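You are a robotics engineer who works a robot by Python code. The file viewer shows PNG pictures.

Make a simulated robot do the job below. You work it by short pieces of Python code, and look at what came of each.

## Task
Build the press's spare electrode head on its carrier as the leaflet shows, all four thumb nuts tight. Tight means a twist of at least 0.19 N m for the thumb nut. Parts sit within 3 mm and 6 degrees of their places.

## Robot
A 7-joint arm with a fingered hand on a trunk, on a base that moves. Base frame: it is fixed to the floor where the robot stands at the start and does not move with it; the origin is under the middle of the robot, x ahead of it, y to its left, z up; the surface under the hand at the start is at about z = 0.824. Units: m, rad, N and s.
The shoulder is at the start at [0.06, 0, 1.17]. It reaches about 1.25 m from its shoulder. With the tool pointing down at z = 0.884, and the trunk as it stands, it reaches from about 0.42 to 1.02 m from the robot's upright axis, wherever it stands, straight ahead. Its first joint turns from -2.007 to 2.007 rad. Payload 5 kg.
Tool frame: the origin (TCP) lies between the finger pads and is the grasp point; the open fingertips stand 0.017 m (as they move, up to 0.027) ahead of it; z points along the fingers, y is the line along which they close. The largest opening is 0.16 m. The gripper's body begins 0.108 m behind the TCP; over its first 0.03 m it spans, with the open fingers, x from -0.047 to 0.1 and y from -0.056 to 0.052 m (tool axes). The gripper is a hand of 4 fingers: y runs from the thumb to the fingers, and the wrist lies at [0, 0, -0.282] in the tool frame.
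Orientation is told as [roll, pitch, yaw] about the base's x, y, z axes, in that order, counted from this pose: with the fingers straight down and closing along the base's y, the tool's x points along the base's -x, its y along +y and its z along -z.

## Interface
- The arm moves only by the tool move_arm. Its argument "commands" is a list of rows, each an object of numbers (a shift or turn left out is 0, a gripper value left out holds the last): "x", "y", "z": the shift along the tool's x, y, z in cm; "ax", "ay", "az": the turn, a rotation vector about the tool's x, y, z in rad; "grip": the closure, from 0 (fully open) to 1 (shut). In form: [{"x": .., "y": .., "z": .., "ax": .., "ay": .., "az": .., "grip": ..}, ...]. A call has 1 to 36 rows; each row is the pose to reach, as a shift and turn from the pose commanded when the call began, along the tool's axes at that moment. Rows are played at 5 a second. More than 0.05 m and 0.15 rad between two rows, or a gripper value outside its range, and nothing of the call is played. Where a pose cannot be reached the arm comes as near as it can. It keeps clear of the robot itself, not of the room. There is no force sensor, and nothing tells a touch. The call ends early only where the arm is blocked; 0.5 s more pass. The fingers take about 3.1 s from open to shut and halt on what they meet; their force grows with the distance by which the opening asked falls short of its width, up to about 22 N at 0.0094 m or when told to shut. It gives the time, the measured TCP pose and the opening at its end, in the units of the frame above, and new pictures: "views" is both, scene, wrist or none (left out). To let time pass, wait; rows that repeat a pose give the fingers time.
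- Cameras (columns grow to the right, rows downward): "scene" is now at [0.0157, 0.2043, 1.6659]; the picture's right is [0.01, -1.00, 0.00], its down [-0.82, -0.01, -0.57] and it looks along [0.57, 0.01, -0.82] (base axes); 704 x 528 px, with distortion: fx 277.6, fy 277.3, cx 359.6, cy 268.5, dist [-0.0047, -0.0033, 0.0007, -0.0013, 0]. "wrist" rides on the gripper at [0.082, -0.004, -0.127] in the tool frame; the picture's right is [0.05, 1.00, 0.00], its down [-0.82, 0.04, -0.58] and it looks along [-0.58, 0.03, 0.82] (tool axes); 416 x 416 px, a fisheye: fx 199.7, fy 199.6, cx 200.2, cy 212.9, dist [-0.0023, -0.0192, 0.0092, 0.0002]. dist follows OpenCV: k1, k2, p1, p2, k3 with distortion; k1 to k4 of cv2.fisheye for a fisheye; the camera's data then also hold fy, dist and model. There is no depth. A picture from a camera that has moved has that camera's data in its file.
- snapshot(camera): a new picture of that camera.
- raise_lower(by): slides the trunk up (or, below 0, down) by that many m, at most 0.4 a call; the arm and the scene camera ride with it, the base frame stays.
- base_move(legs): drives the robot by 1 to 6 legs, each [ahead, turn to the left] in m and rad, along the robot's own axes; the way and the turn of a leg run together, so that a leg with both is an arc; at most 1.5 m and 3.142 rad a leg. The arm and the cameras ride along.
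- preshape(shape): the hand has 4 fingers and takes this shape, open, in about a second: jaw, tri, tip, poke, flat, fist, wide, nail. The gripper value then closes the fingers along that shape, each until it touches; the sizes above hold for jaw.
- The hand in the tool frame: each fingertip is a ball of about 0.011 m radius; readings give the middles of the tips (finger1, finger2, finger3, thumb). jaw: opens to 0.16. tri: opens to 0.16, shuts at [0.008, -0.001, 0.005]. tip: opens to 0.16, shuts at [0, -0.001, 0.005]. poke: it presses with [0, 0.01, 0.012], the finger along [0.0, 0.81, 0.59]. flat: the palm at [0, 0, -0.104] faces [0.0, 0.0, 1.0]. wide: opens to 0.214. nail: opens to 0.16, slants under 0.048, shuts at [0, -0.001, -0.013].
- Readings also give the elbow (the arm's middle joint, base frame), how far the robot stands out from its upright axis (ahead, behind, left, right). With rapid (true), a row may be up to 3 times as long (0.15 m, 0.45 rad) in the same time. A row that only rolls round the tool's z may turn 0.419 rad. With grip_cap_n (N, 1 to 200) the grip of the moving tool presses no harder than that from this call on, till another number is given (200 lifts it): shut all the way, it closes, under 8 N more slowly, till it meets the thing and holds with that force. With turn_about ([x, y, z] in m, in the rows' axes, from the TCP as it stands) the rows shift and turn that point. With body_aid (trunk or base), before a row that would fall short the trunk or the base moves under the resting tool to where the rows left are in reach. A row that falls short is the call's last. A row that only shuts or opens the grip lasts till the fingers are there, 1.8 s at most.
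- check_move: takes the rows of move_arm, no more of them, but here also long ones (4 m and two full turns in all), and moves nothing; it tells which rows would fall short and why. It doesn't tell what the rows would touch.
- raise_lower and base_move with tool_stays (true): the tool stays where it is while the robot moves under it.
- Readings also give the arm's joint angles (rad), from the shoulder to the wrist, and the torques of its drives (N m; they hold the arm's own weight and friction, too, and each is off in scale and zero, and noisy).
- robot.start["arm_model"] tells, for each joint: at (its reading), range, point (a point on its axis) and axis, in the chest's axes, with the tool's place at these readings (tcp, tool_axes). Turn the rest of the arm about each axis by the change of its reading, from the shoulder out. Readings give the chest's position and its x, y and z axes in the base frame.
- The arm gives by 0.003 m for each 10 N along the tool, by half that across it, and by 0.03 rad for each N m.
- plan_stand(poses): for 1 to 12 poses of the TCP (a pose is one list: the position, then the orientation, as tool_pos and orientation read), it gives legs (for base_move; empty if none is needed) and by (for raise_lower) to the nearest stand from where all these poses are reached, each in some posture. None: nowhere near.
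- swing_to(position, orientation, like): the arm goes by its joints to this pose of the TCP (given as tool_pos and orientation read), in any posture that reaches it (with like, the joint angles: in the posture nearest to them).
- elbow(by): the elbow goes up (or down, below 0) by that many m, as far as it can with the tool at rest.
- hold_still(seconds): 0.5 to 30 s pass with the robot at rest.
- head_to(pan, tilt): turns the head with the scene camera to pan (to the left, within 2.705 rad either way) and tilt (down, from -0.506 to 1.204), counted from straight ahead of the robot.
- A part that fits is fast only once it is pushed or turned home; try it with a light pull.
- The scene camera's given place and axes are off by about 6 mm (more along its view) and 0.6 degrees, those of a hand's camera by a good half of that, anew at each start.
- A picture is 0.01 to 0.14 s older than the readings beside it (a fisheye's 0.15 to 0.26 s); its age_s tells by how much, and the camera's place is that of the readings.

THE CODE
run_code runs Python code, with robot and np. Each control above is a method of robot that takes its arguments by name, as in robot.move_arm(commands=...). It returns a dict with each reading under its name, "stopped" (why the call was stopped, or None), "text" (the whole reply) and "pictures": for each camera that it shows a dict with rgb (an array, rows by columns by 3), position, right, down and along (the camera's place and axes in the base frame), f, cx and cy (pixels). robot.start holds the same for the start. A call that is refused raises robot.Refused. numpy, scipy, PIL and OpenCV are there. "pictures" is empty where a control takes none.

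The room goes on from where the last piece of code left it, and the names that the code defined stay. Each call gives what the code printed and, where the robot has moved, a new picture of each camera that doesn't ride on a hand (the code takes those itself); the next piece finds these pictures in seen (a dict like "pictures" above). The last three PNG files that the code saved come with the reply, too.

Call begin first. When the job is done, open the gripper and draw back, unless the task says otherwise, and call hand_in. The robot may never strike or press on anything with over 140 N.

Request:
begin()

```text
The code runs in /workdir/runs/start0.
t: 0.0
tool_pos: [0.6282, 0.1169, 1.1087]
orientation: [0.0, 0.0, 0.0]
finger_gap: 0.1598
shape: jaw
fingertips: [[0.0301, 0.0904, 0.0067], [0.0001, 0.0898, 0.0073], [-0.0301, 0.0901, 0.0069], [-0.0002, -0.0916, 0.0043]]
joint angles: [0.065, 0.307, 0.316, 1.925, -0.119, 0.927, -1.26]
joint torques: [0.88, -26.28, 2.37, -14.31, 0.18, -0.44, -0.65]
elbow: [0.2516, 0.0004, 1.6325]
trunk travel left (down, up): [-0.525, 0.465]
robot x, y, heading: [-0.0012, 0.0008, 0.003]
stands out: [0.691, 0.31, 0.35, 0.35]
chest position: [-0.0007, -0.0, 1.1701]
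chest axes: [[1.0, 0.0, -0.0001], [0.0, 1.0, -0.0001], [0.0001, 0.0001, 1.0]]
head pan, tilt: [0.012, 0.958]
at 0 s; pictures: scene
```

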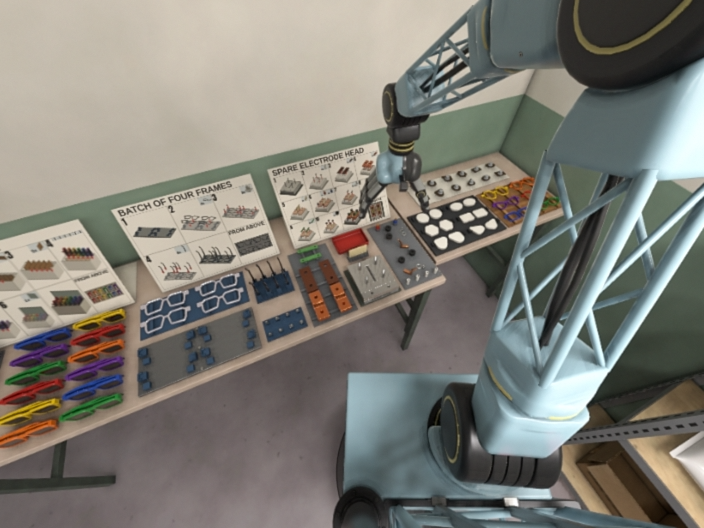

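```python
import cv2, json
from PIL import Image
print({k:(v if k not in('pictures','text') else '...') for k,v in robot.start.items()})
r=robot.snapshot(camera='wrist')
print(r.keys())
p=r['pictures']['wrist']
print({k:v for k,v in p.items() if k!='rgb'})
Image.fromarray(p['rgb']).resize((1040,1040),Image.LANCZOS).save('w.png')
s=robot.snapshot(camera='scene')['pictures']['scene']
print({k:v for k,v in s.items() if k!='rgb'})
Image.fromarray(s['rgb'][130:340,240:460]).resize((1100,1050),Image.LANCZOS).save('s.png')
```

```text
{'stopped': None, 'text': '...', 't': 0.0, 'tool_pos': [0.6282, 0.1169, 1.1087], 'orientation': [0.0, 0.0, 0.0], 'finger_gap': 0.1598, 'shape': 'jaw', 'fingertips': [[0.0301, 0.0904, 0.0067], [0.0001, 0.0898, 0.0073], [-0.0301, 0.0901, 0.0069], [-0.0002, -0.0916, 0.0043]], 'joint angles': [0.065, 0.307, 0.316, 1.925, -0.119, 0.927, -1.26], 'joint torques': [0.88, -26.28, 2.37, -14.31, 0.18, -0.44, -0.65], 'elbow': [0.2516, 0.0004, 1.6325], 'trunk travel left (down, up)': [-0.525, 0.465], 'robot x, y, heading': [-0.0012, 0.0008, 0.003], 'stands out': [0.691, 0.31, 0.35, 0.35], 'chest position': [-0.0007, -0.0, 1.1701], 'chest axes': [[1.0, 0.0, -0.0001], [0.0, 1.0, -0.0001], [0.0001, 0.0001, 1.0]], 'head pan, tilt': [0.012, 0.958], 'pictures': '...', 'arm_model': {'at': [0.06388, 0.3077, 0.3166, 1.92545, -0.11903, 0.92607, -1.2603], 'range': [[-1.95477, 1.95477], [-0.31416, 2.70526], [-2.56563, 2.56563], [0.03491, 2.56563], [-2.86234, 2.86234], [-2.00713, 2.00713], [-3.00197, 3.00197]], 'point': [[0.0599, -0.0001, -0.0999], [0.0599, -0.0001, 0.0001], [0.1052, -0.003, 0.1428], [0.2507, 0.0011, 0.4634], [0.3891, 0.0401, 0.4091], [0.6276, 0.1165, 0.2208], [0.6276, 0.1165, 0.1508]], 'axis': [[0.0001, 0.0001, -1.0], [0.0637, 0.998, 0.0001], [0.3023, -0.0194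, 0.953], [-0.2355, 0.9673, 0.0944], [0.7612, 0.2439, -0.6009], [-0.3056, 0.9522, -0.0006], [0.0003, -0.0005, -1.0]], 'slides': [False, False, False, False, False, False, False], 'tcp': [0.6277, 0.1164, -0.0609], 'tool_axes': [[-1.0, -0.0001, -0.0003], [-0.0001, 1.0, -0.0005], [0.0003, -0.0005, -1.0]]}}
dict_keys(['stopped', 'text', 'taken', 'pictures'])
{'position': array([0.5462, 0.1123, 1.2371]), 'right': array([-0.0524,  0.9987, -0.0015]), 'down': array([0.8148, 0.0436, 0.5782]), 'along': array([ 0.5775,  0.0291, -0.8159]), 'f': 199.7, 'cx': 200.2, 'cy': 212.9, 'fy': 199.6, 'dist': array([-0.0023, -0.0192,  0.0092,  0.0002]), 'model': 'fisheye', 'age_s': 0.181}
{'position': array([0.0157, 0.2043, 1.6659]), 'right': array([ 1.230e-02, -9.999e-01,  1.000e-04]), 'down': array([-0.8181, -0.0101, -0.575 ]), 'along': array([ 0.5749,  0.007 , -0.8182]), 'f': 277.6, 'cx': 359.6, 'cy': 268.5, 'fy': 277.3, 'dist': array([-0.0047, -0.0033,  0.0007, -0.0013,  0.    ]), 'model': 'radial', 'age_s': 0.132}
at 0 s; pictures: w.png, s.png
```

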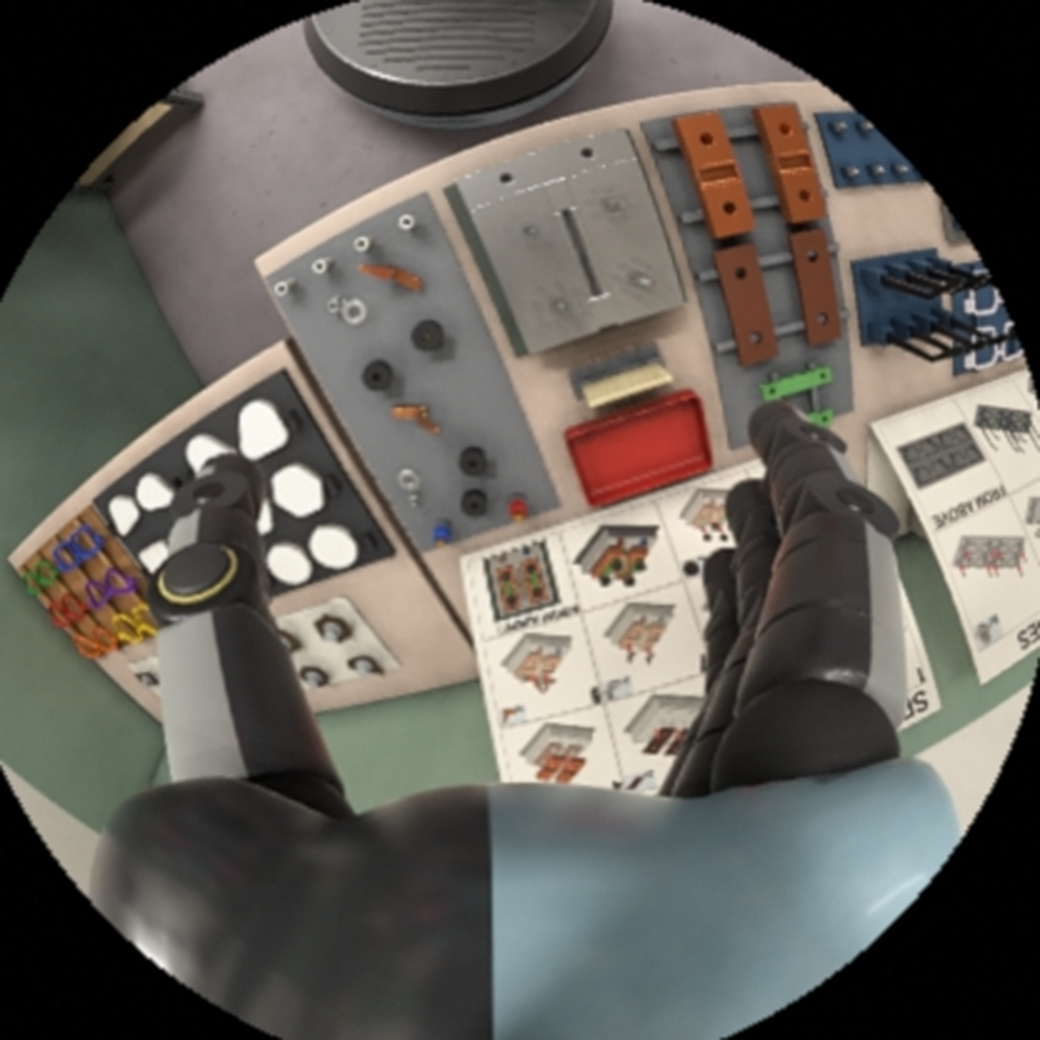

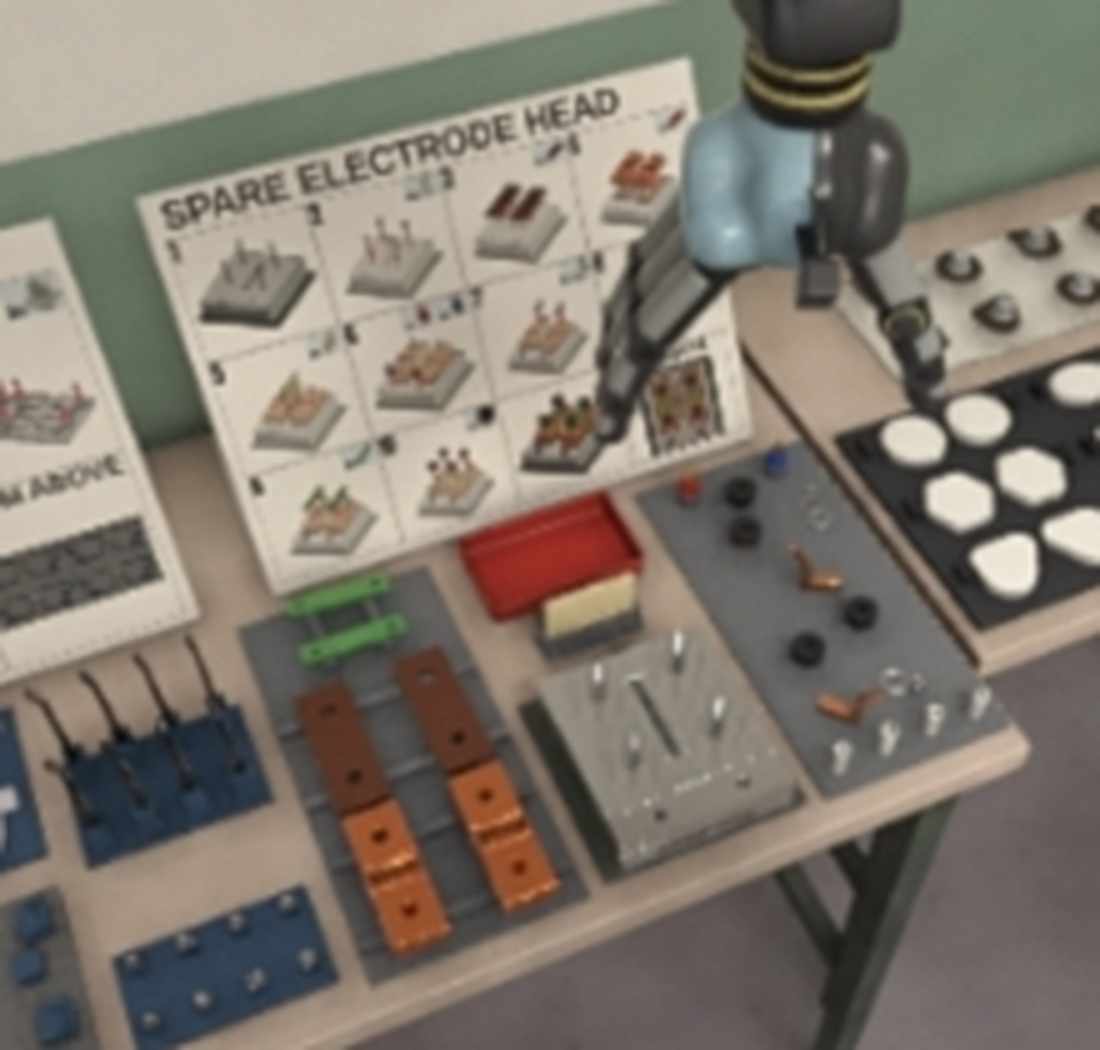

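```python
from scipy.spatial.transform import Rotation as Rot
np.set_printoptions(precision=4,suppress=True,linewidth=160)
R0=np.diag([-1.,1,-1])
def o2R(o): return Rot.from_euler('xyz',o).as_matrix()@R0
def R2o(R): return Rot.from_matrix(R@R0.T).as_euler('xyz')
def camR(p): 
    M=np.stack([p['right'],p['down'],p['along']],1)
    u,s,vt=np.linalg.svd(M); return u@vt
def Kof(p): return np.array([[p['f'],0,p['cx']],[0,p.get('fy',p['f']),p['cy']],[0,0,1.]])
def proj(p,X):
    X=np.atleast_2d(np.array(X,float)); c=(X-p['position'])@camR(p)
    if p['model']=='fisheye':
        rr=np.hypot(c[:,0],c[:,1])+1e-12; th=np.arctan2(rr,c[:,2]); k=p['dist']
        td=th*(1+k[0]*th**2+k[1]*th**4+k[2]*th**6+k[3]*th**8)
        return np.stack([p['f']*td*c[:,0]/rr+p['cx'],p['fy']*td*c[:,1]/rr+p['cy']],1)
    uv,_=cv2.projectPoints(c,np.zeros(3),np.zeros(3),Kof(p),np.array(p['dist'],float))
    return uv[:,0]
def ray(p,uv):
    uv=np.atleast_2d(np.array(uv,float))
    if p['model']=='fisheye':
        x=(uv[:,0]-p['cx'])/p['f']; y=(uv[:,1]-p['cy'])/p['fy']; td=np.hypot(x,y)+1e-12; th=td.copy(); k=p['dist']
        for i in range(10):
            f=th*(1+k[0]*th**2+k[1]*th**4+k[2]*th**6+k[3]*th**8)-td
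            th-=f/(1+3*k[0]*th**2+5*k[1]*th**4+7*k[2]*th**6+9*k[3]*th**8)
        c=np.stack([np.sin(th)*x/td,np.sin(th)*y/td,np.cos(th)],1)
    else:
        n=cv2.undistortPoints(uv[:,None],Kof(p),np.array(p['dist'],float))[:,0]
        c=np.c_[n,np.ones(len(n))]; c/=np.linalg.norm(c,axis=1)[:,None]
    return c@camR(p).T
def onz(p,uv,z):
    d=ray(p,uv); t=(z-p['position'][2])/d[:,2]; return p['position']+d*t[:,None]
def tri(obs):
    A=np.zeros((3,3));b=np.zeros(3)
    for p,uv in obs:
        d=ray(p,uv)[0];M=np.eye(3)-np.outer(d,d);A+=M;b+=M@p['position']
    X=np.linalg.solve(A,b)
    return X,[np.round(proj(p,X)[0]-np.array(uv),1) for p,uv in obs]
w0=p;s0=s
def S(u,v): return (240+(u+.5)/5-.5,130+(v+.5)/5-.5)
def W(u,v): return ((u+.5)/2.5-.5,(v+.5)/2.5-.5)
print('leaflet BR',tri([(s0,S(752,440)),(w0,W(461,556))]))
print('leaflet TL',tri([(s0,S(137,197)),(w0,W(942,708))]))
print('red',tri([(s0,S(688,487)),(w0,W(518,510))]))
print('table corner',tri([(s0,S(1028,742)),(w0,W(256,262))]))
print('hole',tri([(s0,S(658,815)),(w0,W(587,153))]))
print('hole',tri([(s0,S(743,781)),(w0,W(506,178))]))
print('cu hole',tri([(s0,S(408,910)),(w0,W(785,129))]))
print('BL',onz(s0,S(272,597),0.824), onz(s0,S(370,985),0.824),onz(s0,S(1028,742),0.824))
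```

```text
leaflet BR (array([0.8582, 0.0874, 0.8397]), [array([0., 0.]), array([0., 0.])])
leaflet TL (array([0.8329, 0.5307, 1.084 ]), [array([-0.,  1.]), array([-0.1,  1.4])])
red (array([0.7968, 0.1416, 0.8459]), [array([0.3, 0.2]), array([0.5, 0.3])])
table corner (array([ 0.5677, -0.0974,  0.8249]), [array([-0.4,  0.2]), array([-0.7,  0.3])])
hole (array([0.4837, 0.17  , 0.8596]), [array([0.4, 0.1]), array([0.7, 0.2])])
hole (array([0.5092, 0.1133, 0.8633]), [array([0., 0.]), array([0.1, 0. ])])
cu hole (array([0.4181, 0.3327, 0.8455]), [array([0.4, 0.3]), array([0.7, 0.5])])
BL [[0.6972 0.4683 0.824 ]] [[0.3759 0.3572 0.824 ]] [[ 0.5691 -0.0994  0.824 ]]
at 0 s; pictures: none, as the robot has not moved
```

```python
import time
class St: pass
st=St(); st.P=np.array(robot.start['tool_pos']); st.R=o2R(robot.start['orientation']); st.g=0.; st.r=robot.start
def upd(r):
    st.r=r; st.Pm=np.array(r['tool_pos']); st.Rm=o2R(r['orientation'])
upd(robot.start)
def sync(): st.P=st.Pm.copy(); st.R=st.Rm.copy()
def rowof(P,R,g=None):
    d=st.R.T@(P-st.P)*100; a=Rot.from_matrix(st.R.T@R).as_rotvec()
    row=dict(x=float(d[0]),y=float(d[1]),z=float(d[2]),ax=float(a[0]),ay=float(a[1]),az=float(a[2]))
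    if g is not None: row['grip']=float(g)
    return row
def play(poses,views=None,quiet=False,**kw):
    # poses: list of (P,R,g)
    out=None
    for i in range(0,len(poses),36):
        ch=poses[i:i+36]
        rows=[rowof(*q) for q in ch]
        a=dict(commands=rows,**kw)
        if views and i+36>=len(poses): a['views']=views
        out=robot.move_arm(**a); upd(out)
        if out['stopped']:
            print('STOPPED',out['stopped']); print(out['text']); sync(); return out
        st.P=np.array(ch[-1][0],float); st.R=ch[-1][1].copy()
        for q in ch:
            if q[2] is not None: st.g=q[2]
    if not quiet: rep()
    return out
def rep():
    e=(st.Pm-st.P)*1000; ea=Rot.from_matrix(st.Rm@st.R.T).as_rotvec()
    print('t %.1f'%st.r['t'],'P',st.Pm,'o',np.array(st.r['orientation']),'err mm',np.round(e,1),'rad',np.round(ea,3),'gap',st.r['finger_gap'])
def seg(P0,Ra,P1,Rb,step=0.03,astep=0.12,g=None):
    P0=np.array(P0,float);P1=np.array(P1,float)
    rv=Rot.from_matrix(Ra.T@Rb).as_rotvec()
    n=int(max(1,np.ceil(np.linalg.norm(P1-P0)/step-1e-6),np.ceil(np.linalg.norm(rv)/astep-1e-6)))
    return [(P0+(P1-P0)*k/n,Ra@Rot.from_rotvec(rv*k/n).as_matrix(),g) for k in range(1,n+1)]
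def go(P=None,R=None,step=0.03,astep=0.12,g=None,views=None,quiet=False,**kw):
    P=st.P if P is None else np.array(P,float); R=st.R if R is None else R
    return play(seg(st.P,st.R,P,R,step,astep,g),views=views,quiet=quiet,**kw)
def snap():
    p=robot.snapshot(camera='wrist')['pictures']['wrist']; p=dict(p); p['P']=st.Pm.copy(); p['R']=st.Rm.copy(); return p
def rect(p,O,ex,ey,w,h,res):
    # image of plane: O top-left, ex right, ey down
    nx=int(w/res);ny=int(h/res)
    gx,gy=np.meshgrid((np.arange(nx)+.5)*res,(np.arange(ny)+.5)*res)
    X=O+gx.reshape(-1,1)*ex+gy.reshape(-1,1)*ey
    uv=proj(p,X).astype(np.float32).reshape(ny,nx,2)
    return cv2.remap(p['rgb'],uv[...,0],uv[...,1],cv2.INTER_CUBIC)
def save(a,name,s=1):
    im=Image.fromarray(a)
    if s!=1: im=im.resize((int(im.width*s),int(im.height*s)),Image.LANCZOS)
    im.save(name)
YAW=np.radians(23)
BL=np.array([0.6972,0.4683,0.83]);BR=np.array([0.8582,0.0874,0.83]);TL=np.array([0.8329,0.5307,1.084])
lx=(BR-BL)/np.linalg.norm(BR-BL); ly=(BL-TL); ly-=lx*(ly@lx); print(np.linalg.norm(ly)); ly/=np.linalg.norm(ly); ln=np.cross(ly,lx); print(lx,ly,ln)
Rl=o2R([0,-0.75,YAW]); print(Rl)
ctr=(BR+TL)/2
camT=np.array([0.082,-0.004,-0.127])
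C=ctr+ln*0.29
P=C-Rl@camT; print(P,(P-ctr)@ln)
print(robot.check_move(commands=[rowof(P,Rl)])['text'])
```

```text
0.29462294972895686
[ 0.3893 -0.9211  0.    ] [-0.4667 -0.1973 -0.8621] [-0.7941 -0.3357  0.5067]
[[-0.6735 -0.3907  0.6275]
 [-0.2859  0.9205  0.2663]
 [-0.6816  0.     -0.7317]]
[0.7486 0.2727 1.0669] 0.1448841648109518
every row is in reach
fingertips at the last pose, as now bent (base frame): [[0.697, 0.348, 1.041], [0.717, 0.357, 1.062], [0.738, 0.366, 1.082], [0.787, 0.189, 1.064]]
at 0 s; pictures: scene
```

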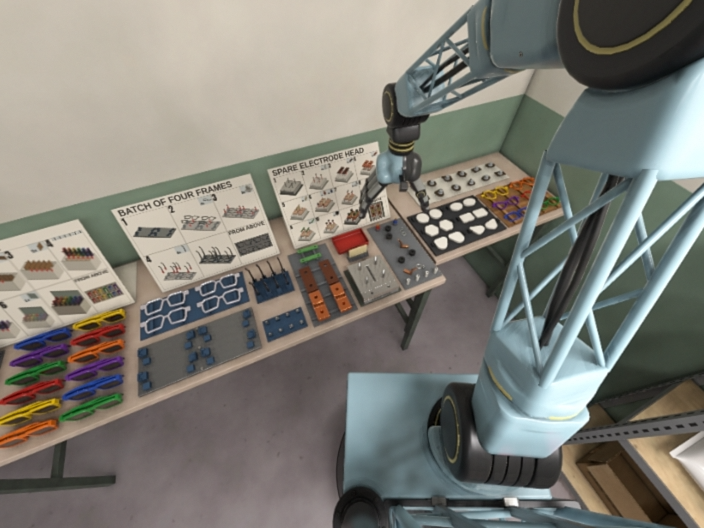

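```python
go(P,Rl)
w1=snap(); save(w1['rgb'],'w.png',2.5)
save(rect(w1,TL-0.02*lx-0.02*ly,lx,ly,0.46,0.34,0.00035),'r.png')
```

```text
t 2.4 P [0.7453 0.2725 1.0669] o [ 0.    -0.747  0.403] err mm [-3.3 -0.2 -0. ] rad [-0.001  0.003  0.002] gap 0.1598
at 2 s; pictures: scene, w.png, r.png
```

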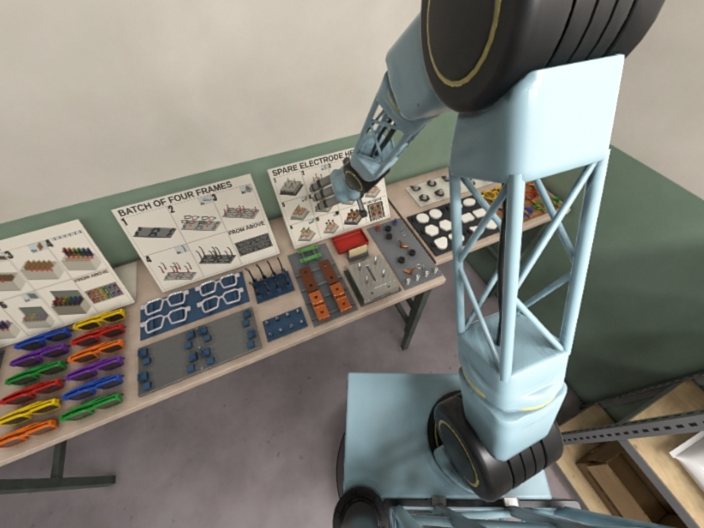

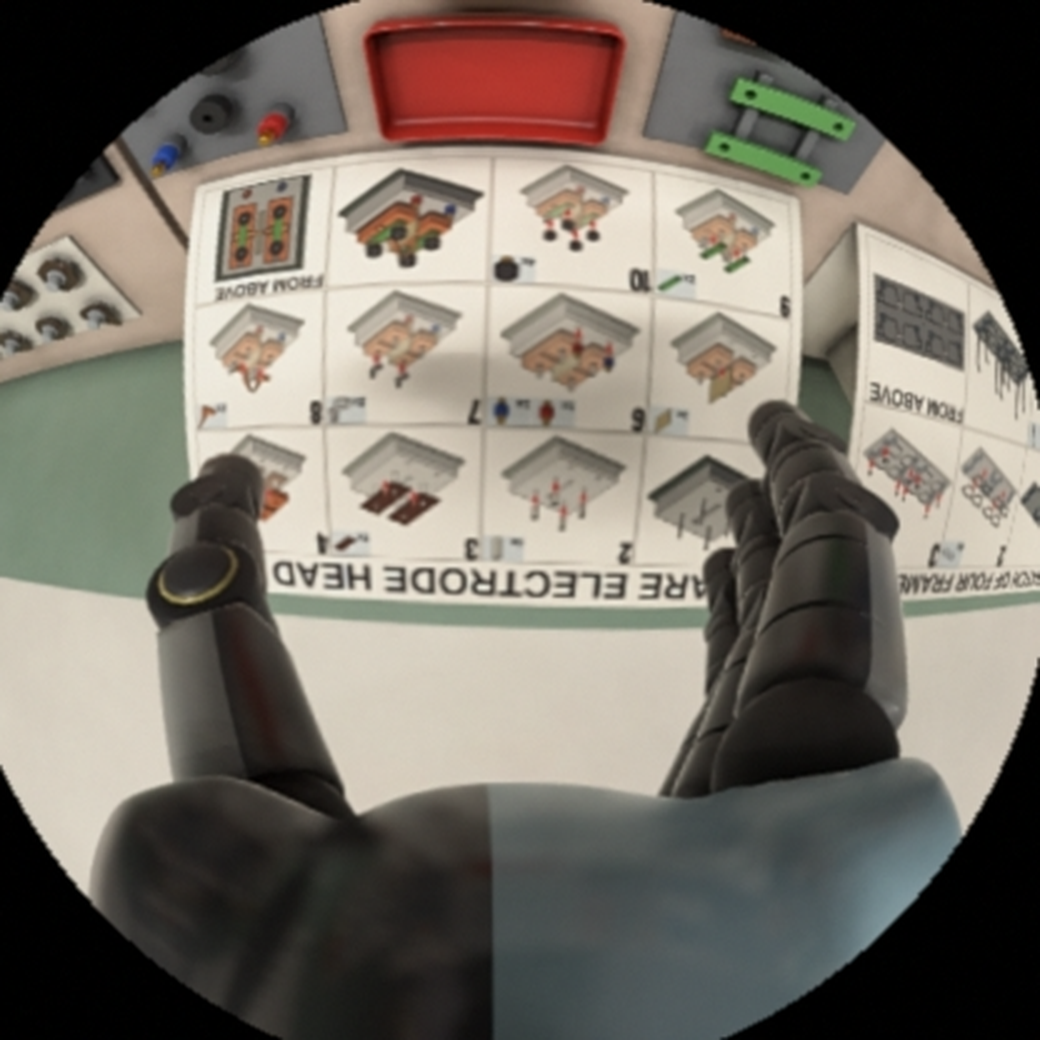

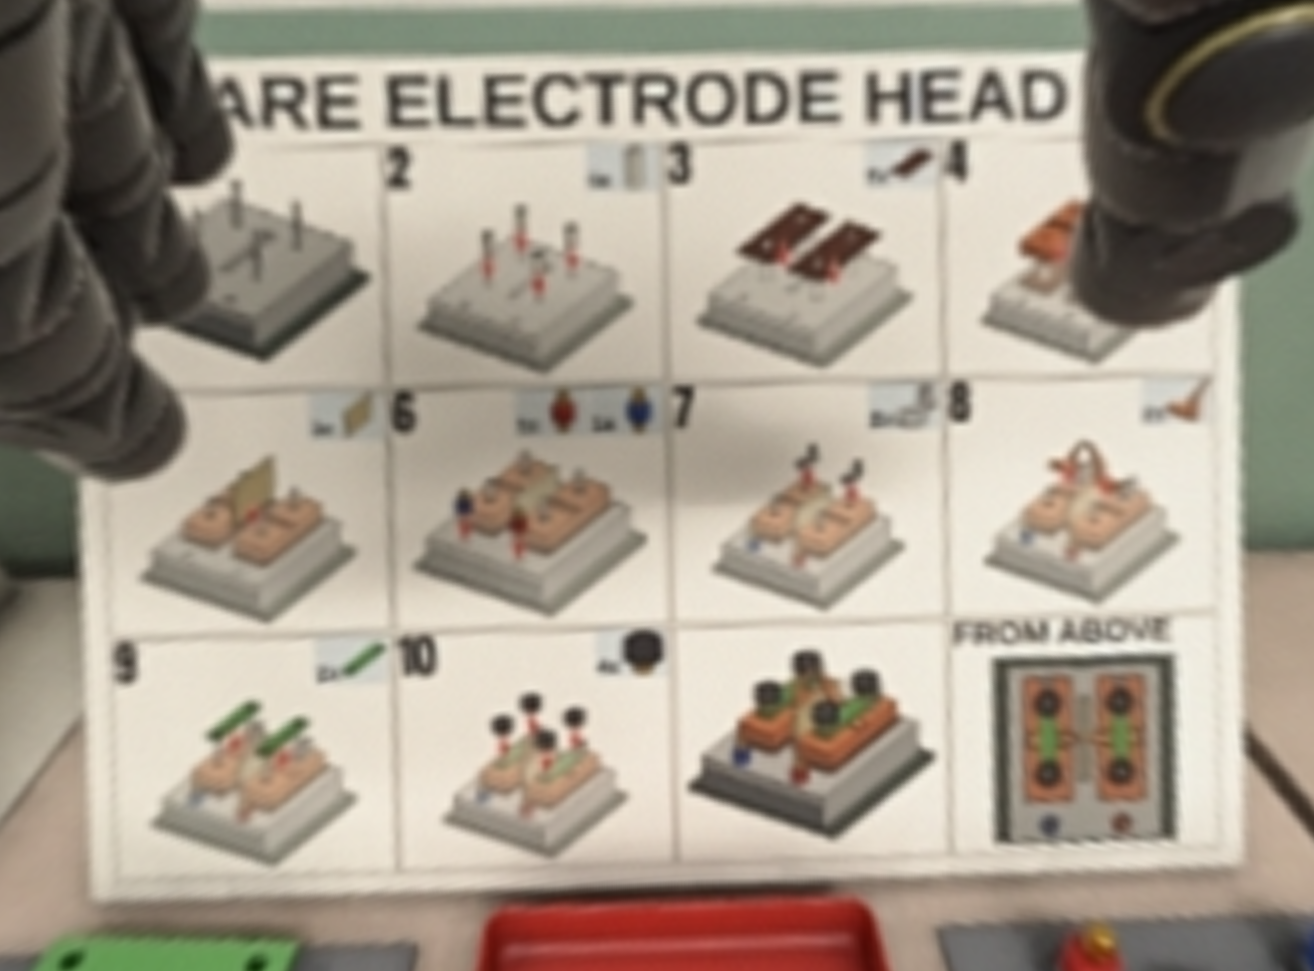

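```python
print(tri([(s0,S(752,440)),(w0,W(461,556)),(w1,W(196,185))]))
print(tri([(s0,S(272,597)),(w1,W(800,197))]))
Rl2=o2R([0,-1.0,YAW])
def leafpose(u,v,d):
    C=TL+lx*u+ly*v+ln*d
    return C-Rl2@camT
Ls={}
for u,v in [(0.2,0.19),(0.31,0.19),(0.31,0.25),(0.2,0.25),(0.1,0.25)]:
    P=leafpose(u,v,0.195); print(P,(P-ctr)@ln, P+Rl2@camT)
    go(P,Rl2); Ls[(u,v)]=snap()
save(rect(Ls[(0.31,0.19)],TL+0.2*lx+0.1*ly,lx,ly,0.22,0.2,0.0002),'r.png')
save(rect(Ls[(0.2,0.19)],TL+0.1*lx+0.02*ly,lx,ly,0.22,0.2,0.0002),'r2.png')
save(rect(Ls[(0.1,0.25)],TL+0.0*lx+0.1*ly,lx,ly,0.22,0.2,0.0002),'r3.png')
```

```text
(array([0.8706, 0.0865, 0.8274]), [array([-0.2,  0. ]), array([-0. ,  0.8]), array([-0.2, -1.1])])
(array([0.7008, 0.4697, 0.8197]), [array([-0., -0.]), array([-0. , -0.1])])
[0.8048 0.3063 1.0194] 0.06487117605779957 [0.6672 0.2435 1.019 ]
t 3.5 P [0.8029 0.3055 1.0177] o [ 0.001 -0.998  0.402] err mm [-1.9 -0.8 -1.7] rad [-0.     0.002  0.001] gap 0.1598
[0.8477 0.205  1.0194] 0.06487117605779956 [0.7101 0.1422 1.019 ]
t 4.8 P [0.8478 0.2069 1.0203] o [ 0.    -0.999  0.402] err mm [0.1 1.9 0.9] rad [-0.     0.001  0.001] gap 0.1598
[0.8197 0.1931 0.9677] 0.0648711760577996 [0.6821 0.1304 0.9673]
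t 5.6 P [0.818  0.1938 0.9682] o [-0.001 -1.003  0.402] err mm [-1.7  0.7  0.5] rad [ 0.001 -0.003 -0.   ] gap 0.1598
[0.7768 0.2945 0.9677] 0.06487117605779964 [0.6392 0.2317 0.9673]
t 6.7 P [0.7758 0.2953 0.9666] o [-0.002 -1.     0.402] err mm [-1.   0.8 -1.1] rad [-0.001 -0.    -0.001] gap 0.1598
[0.7379 0.3866 0.9677] 0.06487117605779966 [0.6003 0.3238 0.9673]
t 8.0 P [0.7377 0.3854 0.9652] o [ 0.    -0.998  0.402] err mm [-0.2 -1.2 -2.5] rad [-0.001  0.002  0.001] gap 0.1598
at 8 s; pictures: scene, r.png, r2.png, r3.png
```

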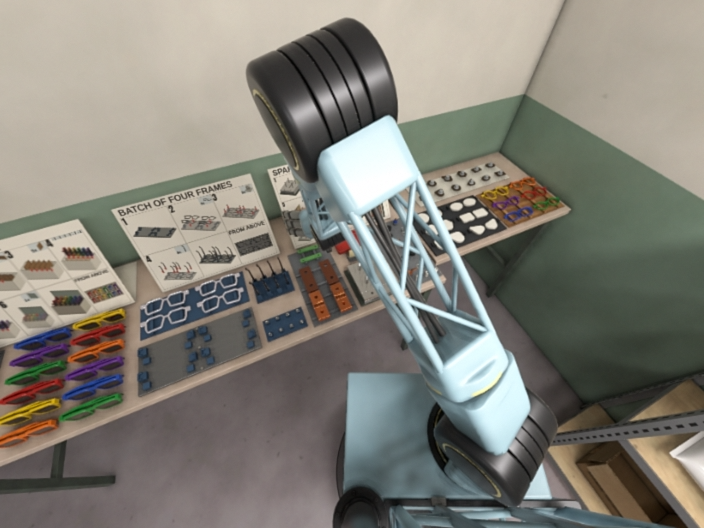

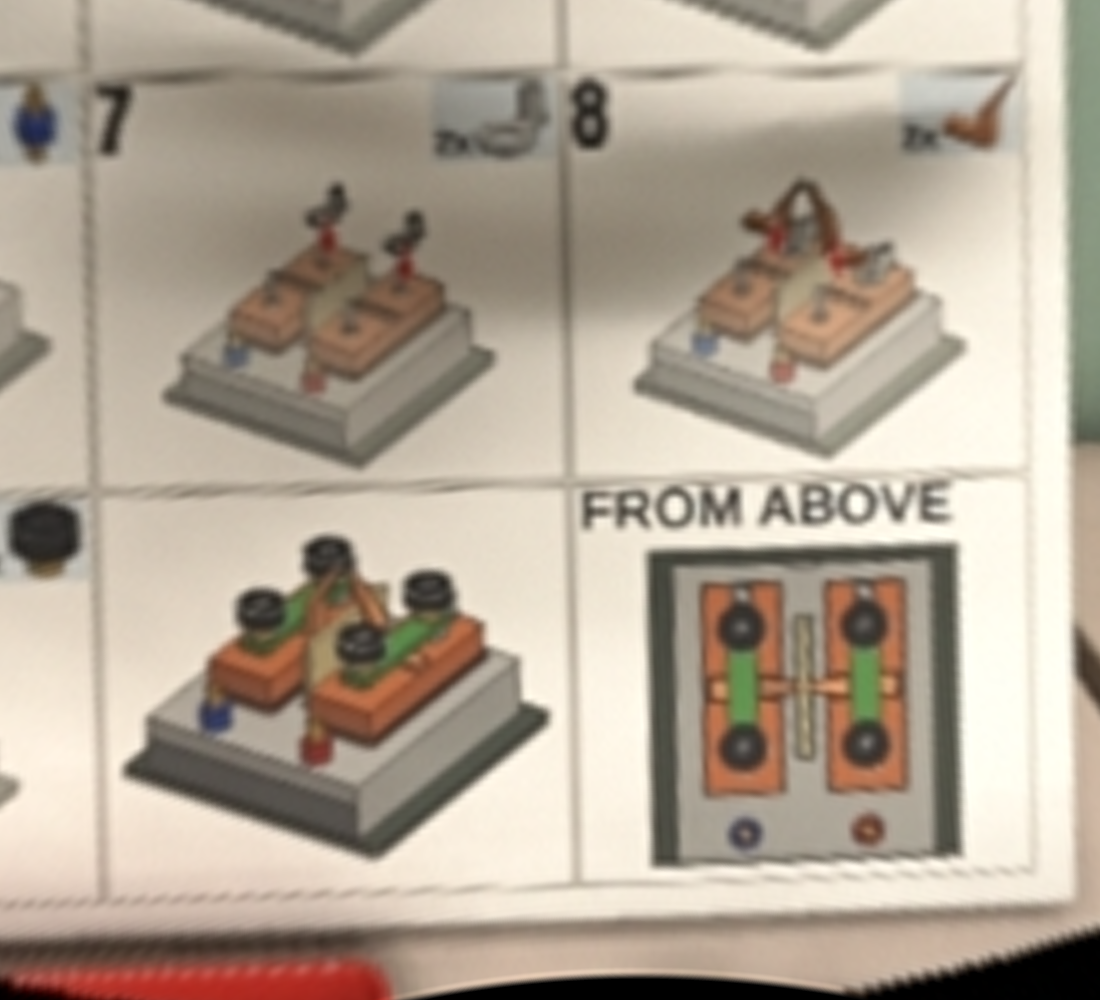

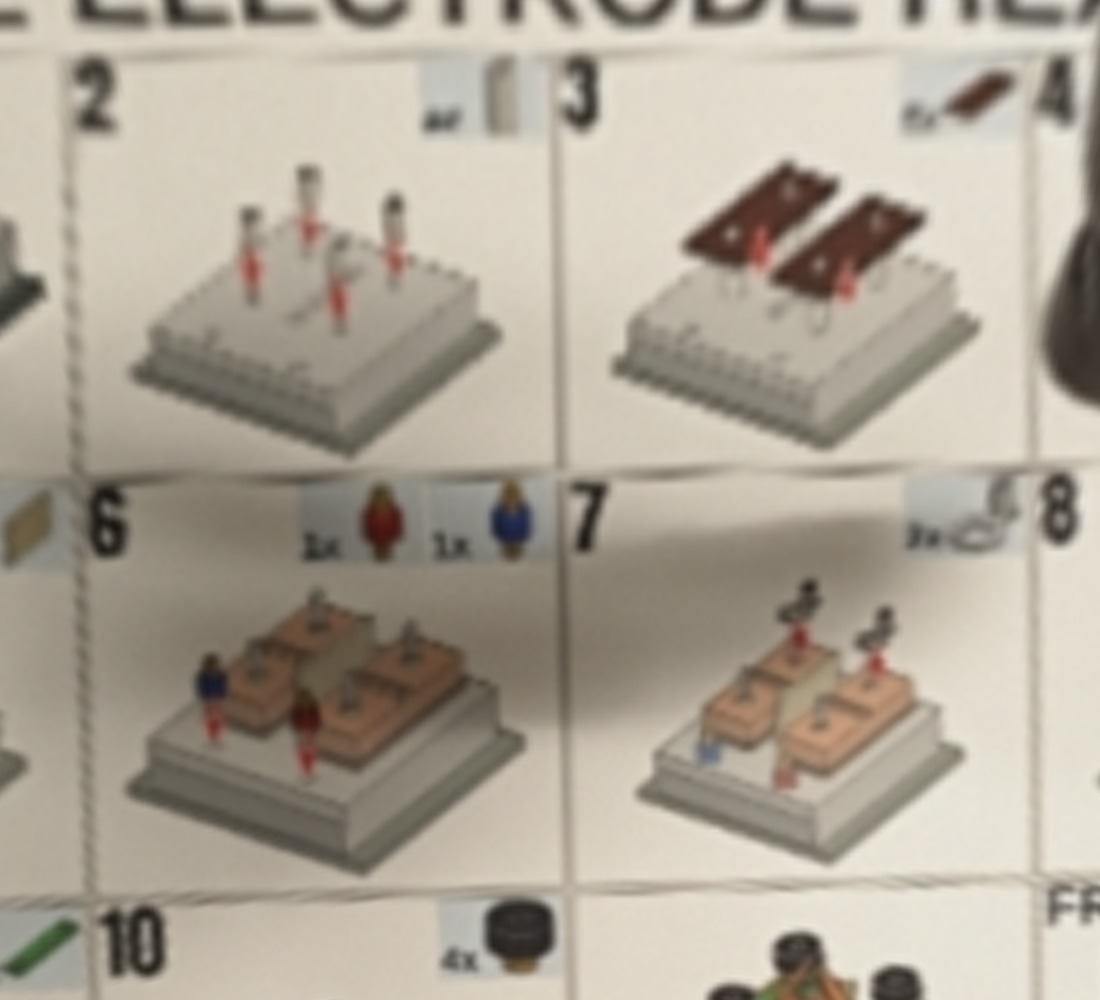

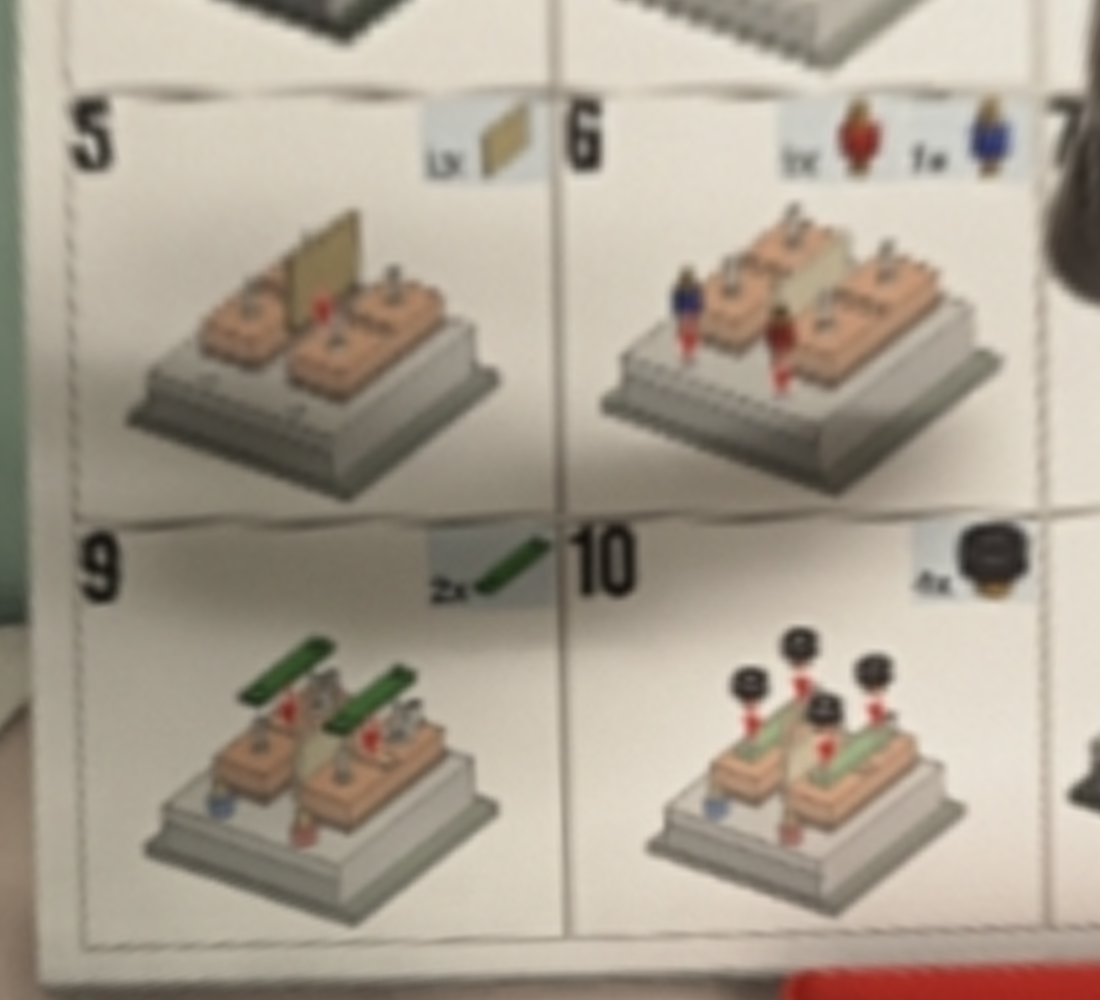

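```python
for u,v in [(0.07,0.12),(0.34,0.12),(0.3,0.16),(0.3,0.23)]:
    P=leafpose(u,v,0.172)
    go(P,Rl2); Ls[(u,v)]=snap()
a=rect(Ls[(0.07,0.12)],TL+0.0*lx+0.02*ly,lx,ly,0.12,0.1,0.00017)
b=rect(Ls[(0.34,0.12)],TL+0.29*lx+0.02*ly,lx,ly,0.12,0.1,0.00017)
save(np.hstack([a,b]),'r.png')
save(rect(Ls[(0.3,0.16)],TL+0.21*lx+0.105*ly,lx,ly,0.2,0.1,0.00013),'r2.png')
save(rect(Ls[(0.3,0.23)],TL+0.21*lx+0.185*ly,lx,ly,0.2,0.1,0.00013),'r3.png')
```

```text
t 9.3 P [0.8048 0.4484 1.0672] o [-0.002 -0.997  0.403] err mm [-0.4  0.8 -0.9] rad [-0.002  0.002 -0.   ] gap 0.1598
t 11.6 P [0.9087 0.1974 1.0683] o [ 0.    -0.999  0.402] err mm [-1.6 -1.5  0.2] rad [-0.     0.001  0.001] gap 0.1598
t 12.4 P [0.8739 0.228  1.0328] o [ 0.    -1.001  0.401] err mm [-2.1  0.2 -0.8] rad [ 0.    -0.001 -0.   ] gap 0.1598
t 13.4 P [0.8426 0.2144 0.973 ] o [-0.001 -1.     0.404] err mm [-0.8  0.4 -0.2] rad [-0.    -0.     0.002] gap 0.1598
at 13 s; pictures: scene, r.png, r2.png, r3.png
```

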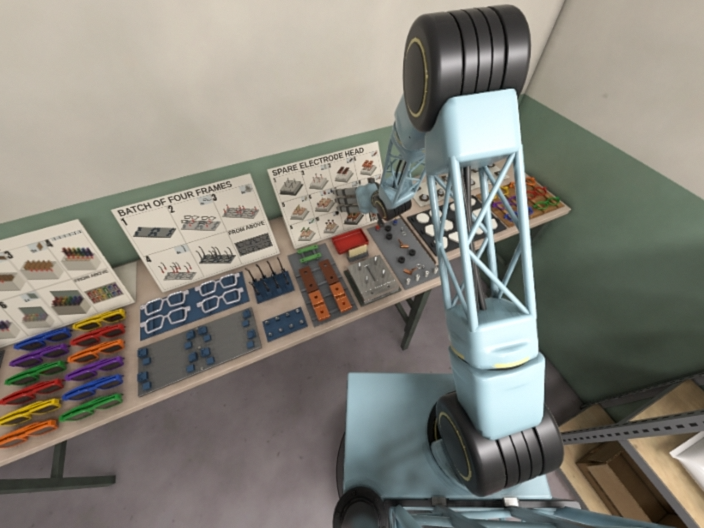

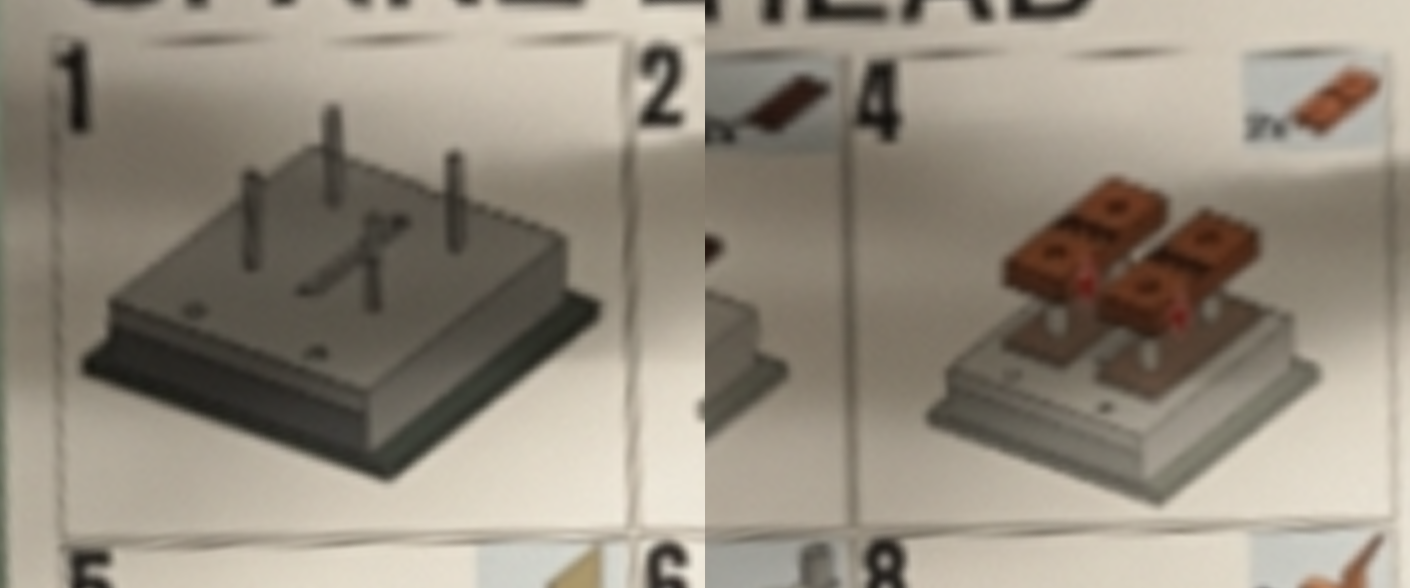

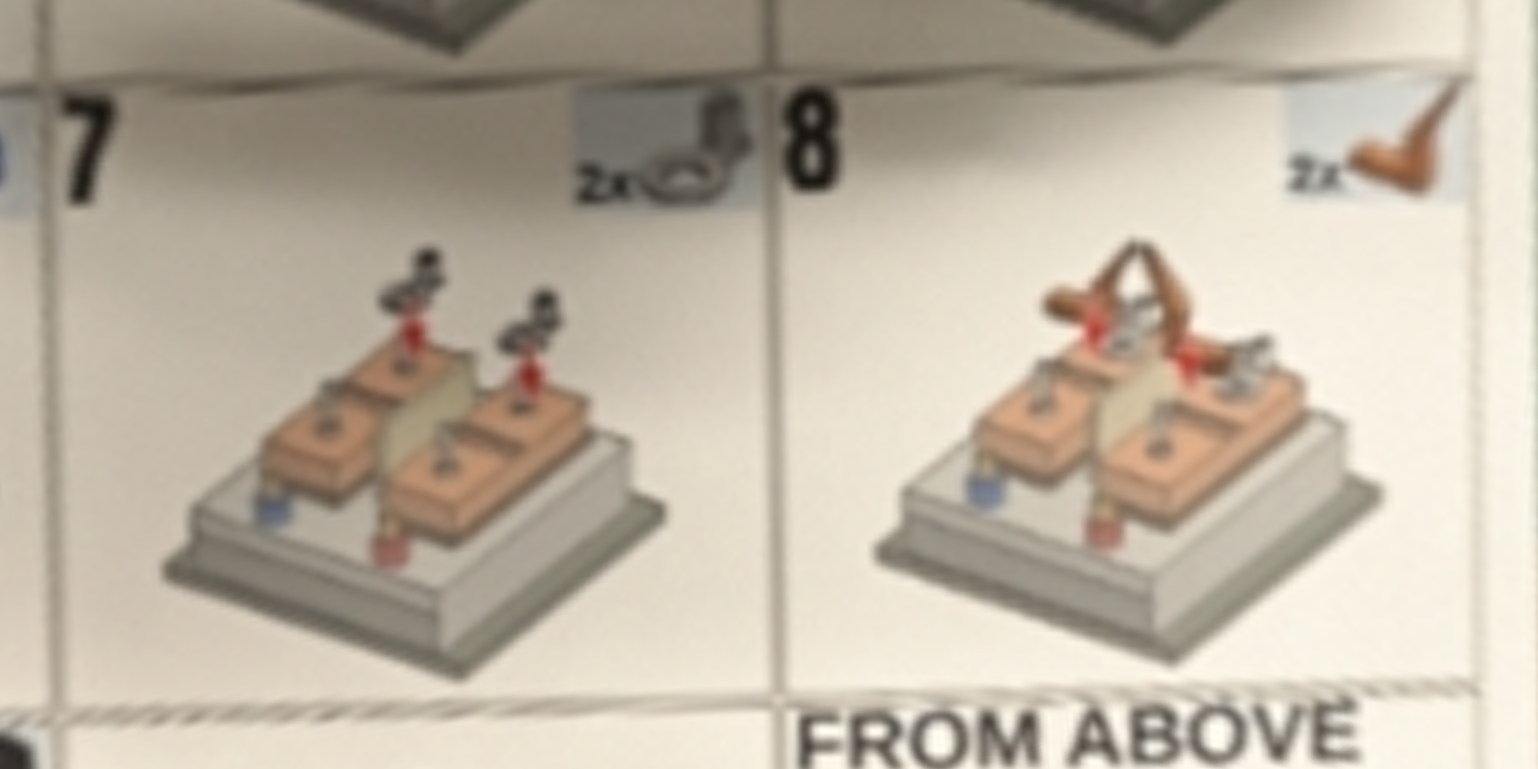

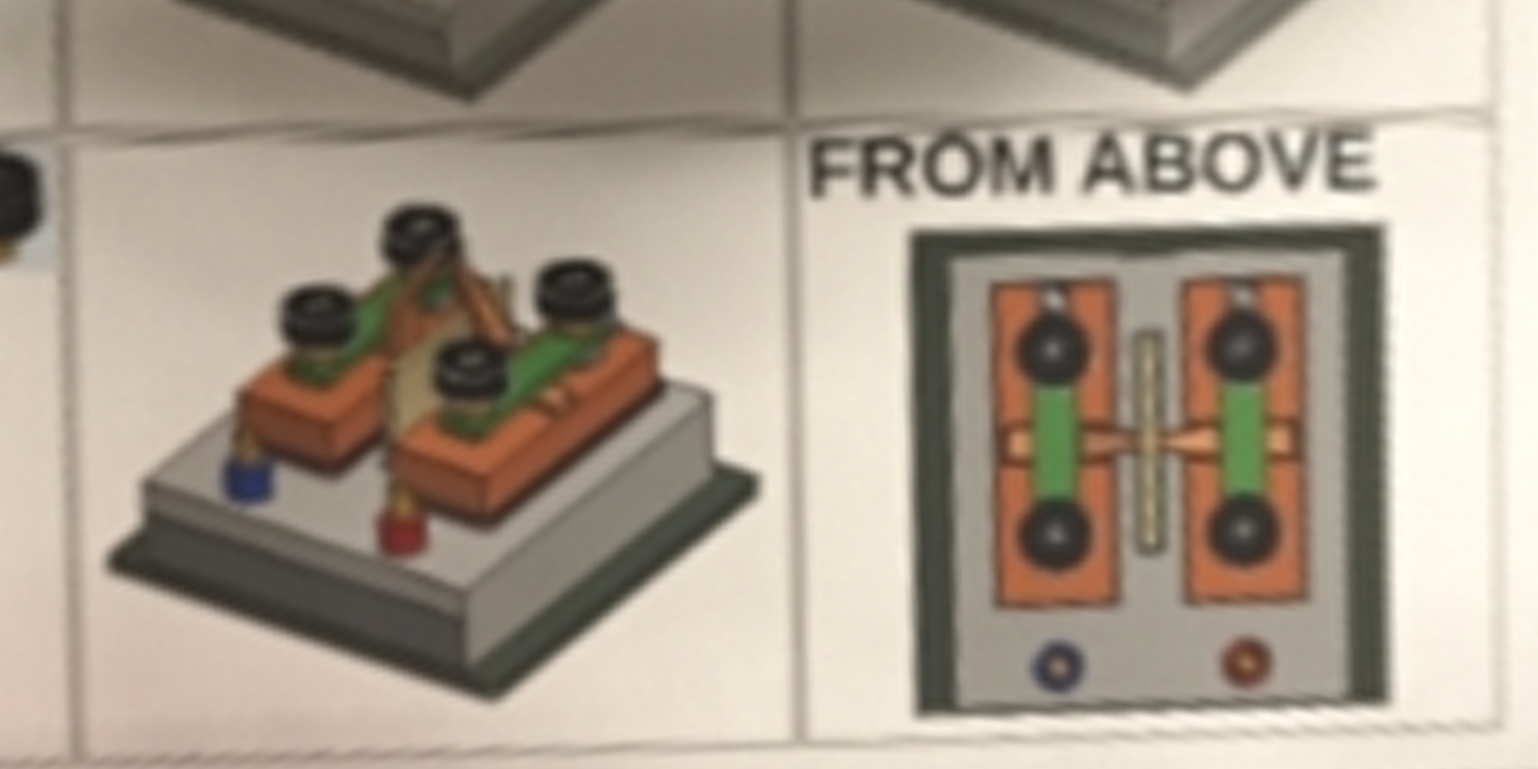

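```python
Rb=Rot.from_euler('z',YAW).as_matrix()
def B(a,b,z): return Rb@np.array([a,b,z],float)
def toB(X): return np.array(X)@Rb
def RB(yaw=0,pitch=0,roll=0): return o2R([roll,pitch,YAW+yaw])
go(B(0.74,-0.13,1.06),Rl2)
go(B(0.66,-0.08,1.0),RB(0))
V={}
for nm,(a,b,z) in dict(c=(0.66,-0.08,0.99),r1=(0.66,-0.24,0.96),r2=(0.76,-0.24,0.96),m=(0.76,-0.08,0.97),l2=(0.76,0.1,0.96),l1=(0.64,0.1,0.96)).items():
    go(B(a,b,z)); V[nm]=snap()
def top(p,a0,a1,b0,b1,z,res=0.0003):
    # picture: up = +a, right = -b
    return rect(p,B(a1,b1,z),B(0,-1,0),B(-1,0,0),b1-b0,a1-a0,res)
save(np.hstack([V['r1']['rgb'][::-1,::-1],V['r2']['rgb'][::-1,::-1]]),'a.png',2)
save(np.hstack([V['c']['rgb'][::-1,::-1],V['m']['rgb'][::-1,::-1]]),'b.png',2)
save(np.hstack([V['l1']['rgb'][::-1,::-1],V['l2']['rgb'][::-1,::-1]]),'c.png',2)
```

```text
t 14.9 P [0.7308 0.1697 1.0598] o [ 0.    -1.     0.401] err mm [-1.2  0.2 -0.2] rad [ 0. -0. -0.] gap 0.1598
t 17.4 P [0.6383 0.1845 1.0007] o [-0.003 -0.001  0.398] err mm [-0.5  0.3  0.7] rad [-0.002 -0.002 -0.003] gap 0.1598
t 18.0 P [0.6379 0.1835 0.9887] o [-0.003 -0.001  0.398] err mm [-0.9 -0.7 -1.3] rad [-0.002 -0.002 -0.003] gap 0.1598
t 19.8 P [0.7004 0.0385 0.9606] o [-0.002 -0.001  0.398] err mm [-0.9  1.5  0.6] rad [-0.001 -0.002 -0.003] gap 0.1598
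t 21.0 P [0.7931 0.0763 0.959 ] o [-0.001  0.004  0.4  ] err mm [-0.3  0.3 -1. ] rad [-0.002  0.003 -0.001] gap 0.1598
t 22.7 P [0.7305 0.2236 0.9712] o [-0.005  0.     0.398] err mm [-0.3  0.3  1.2] rad [-0.005 -0.002 -0.003] gap 0.1598
t 24.5 P [0.6618 0.3877 0.9605] o [-0.005  0.     0.398] err mm [ 1.3 -1.3  0.5] rad [-0.005 -0.002 -0.003] gap 0.1598
t 25.7 P [0.5483 0.3432 0.9622] o [-0.003 -0.005  0.399] err mm [-1.7  1.1  2.2] rad [-0.001 -0.006 -0.002] gap 0.1598
at 26 s; pictures: scene, a.png, b.png, c.png
```

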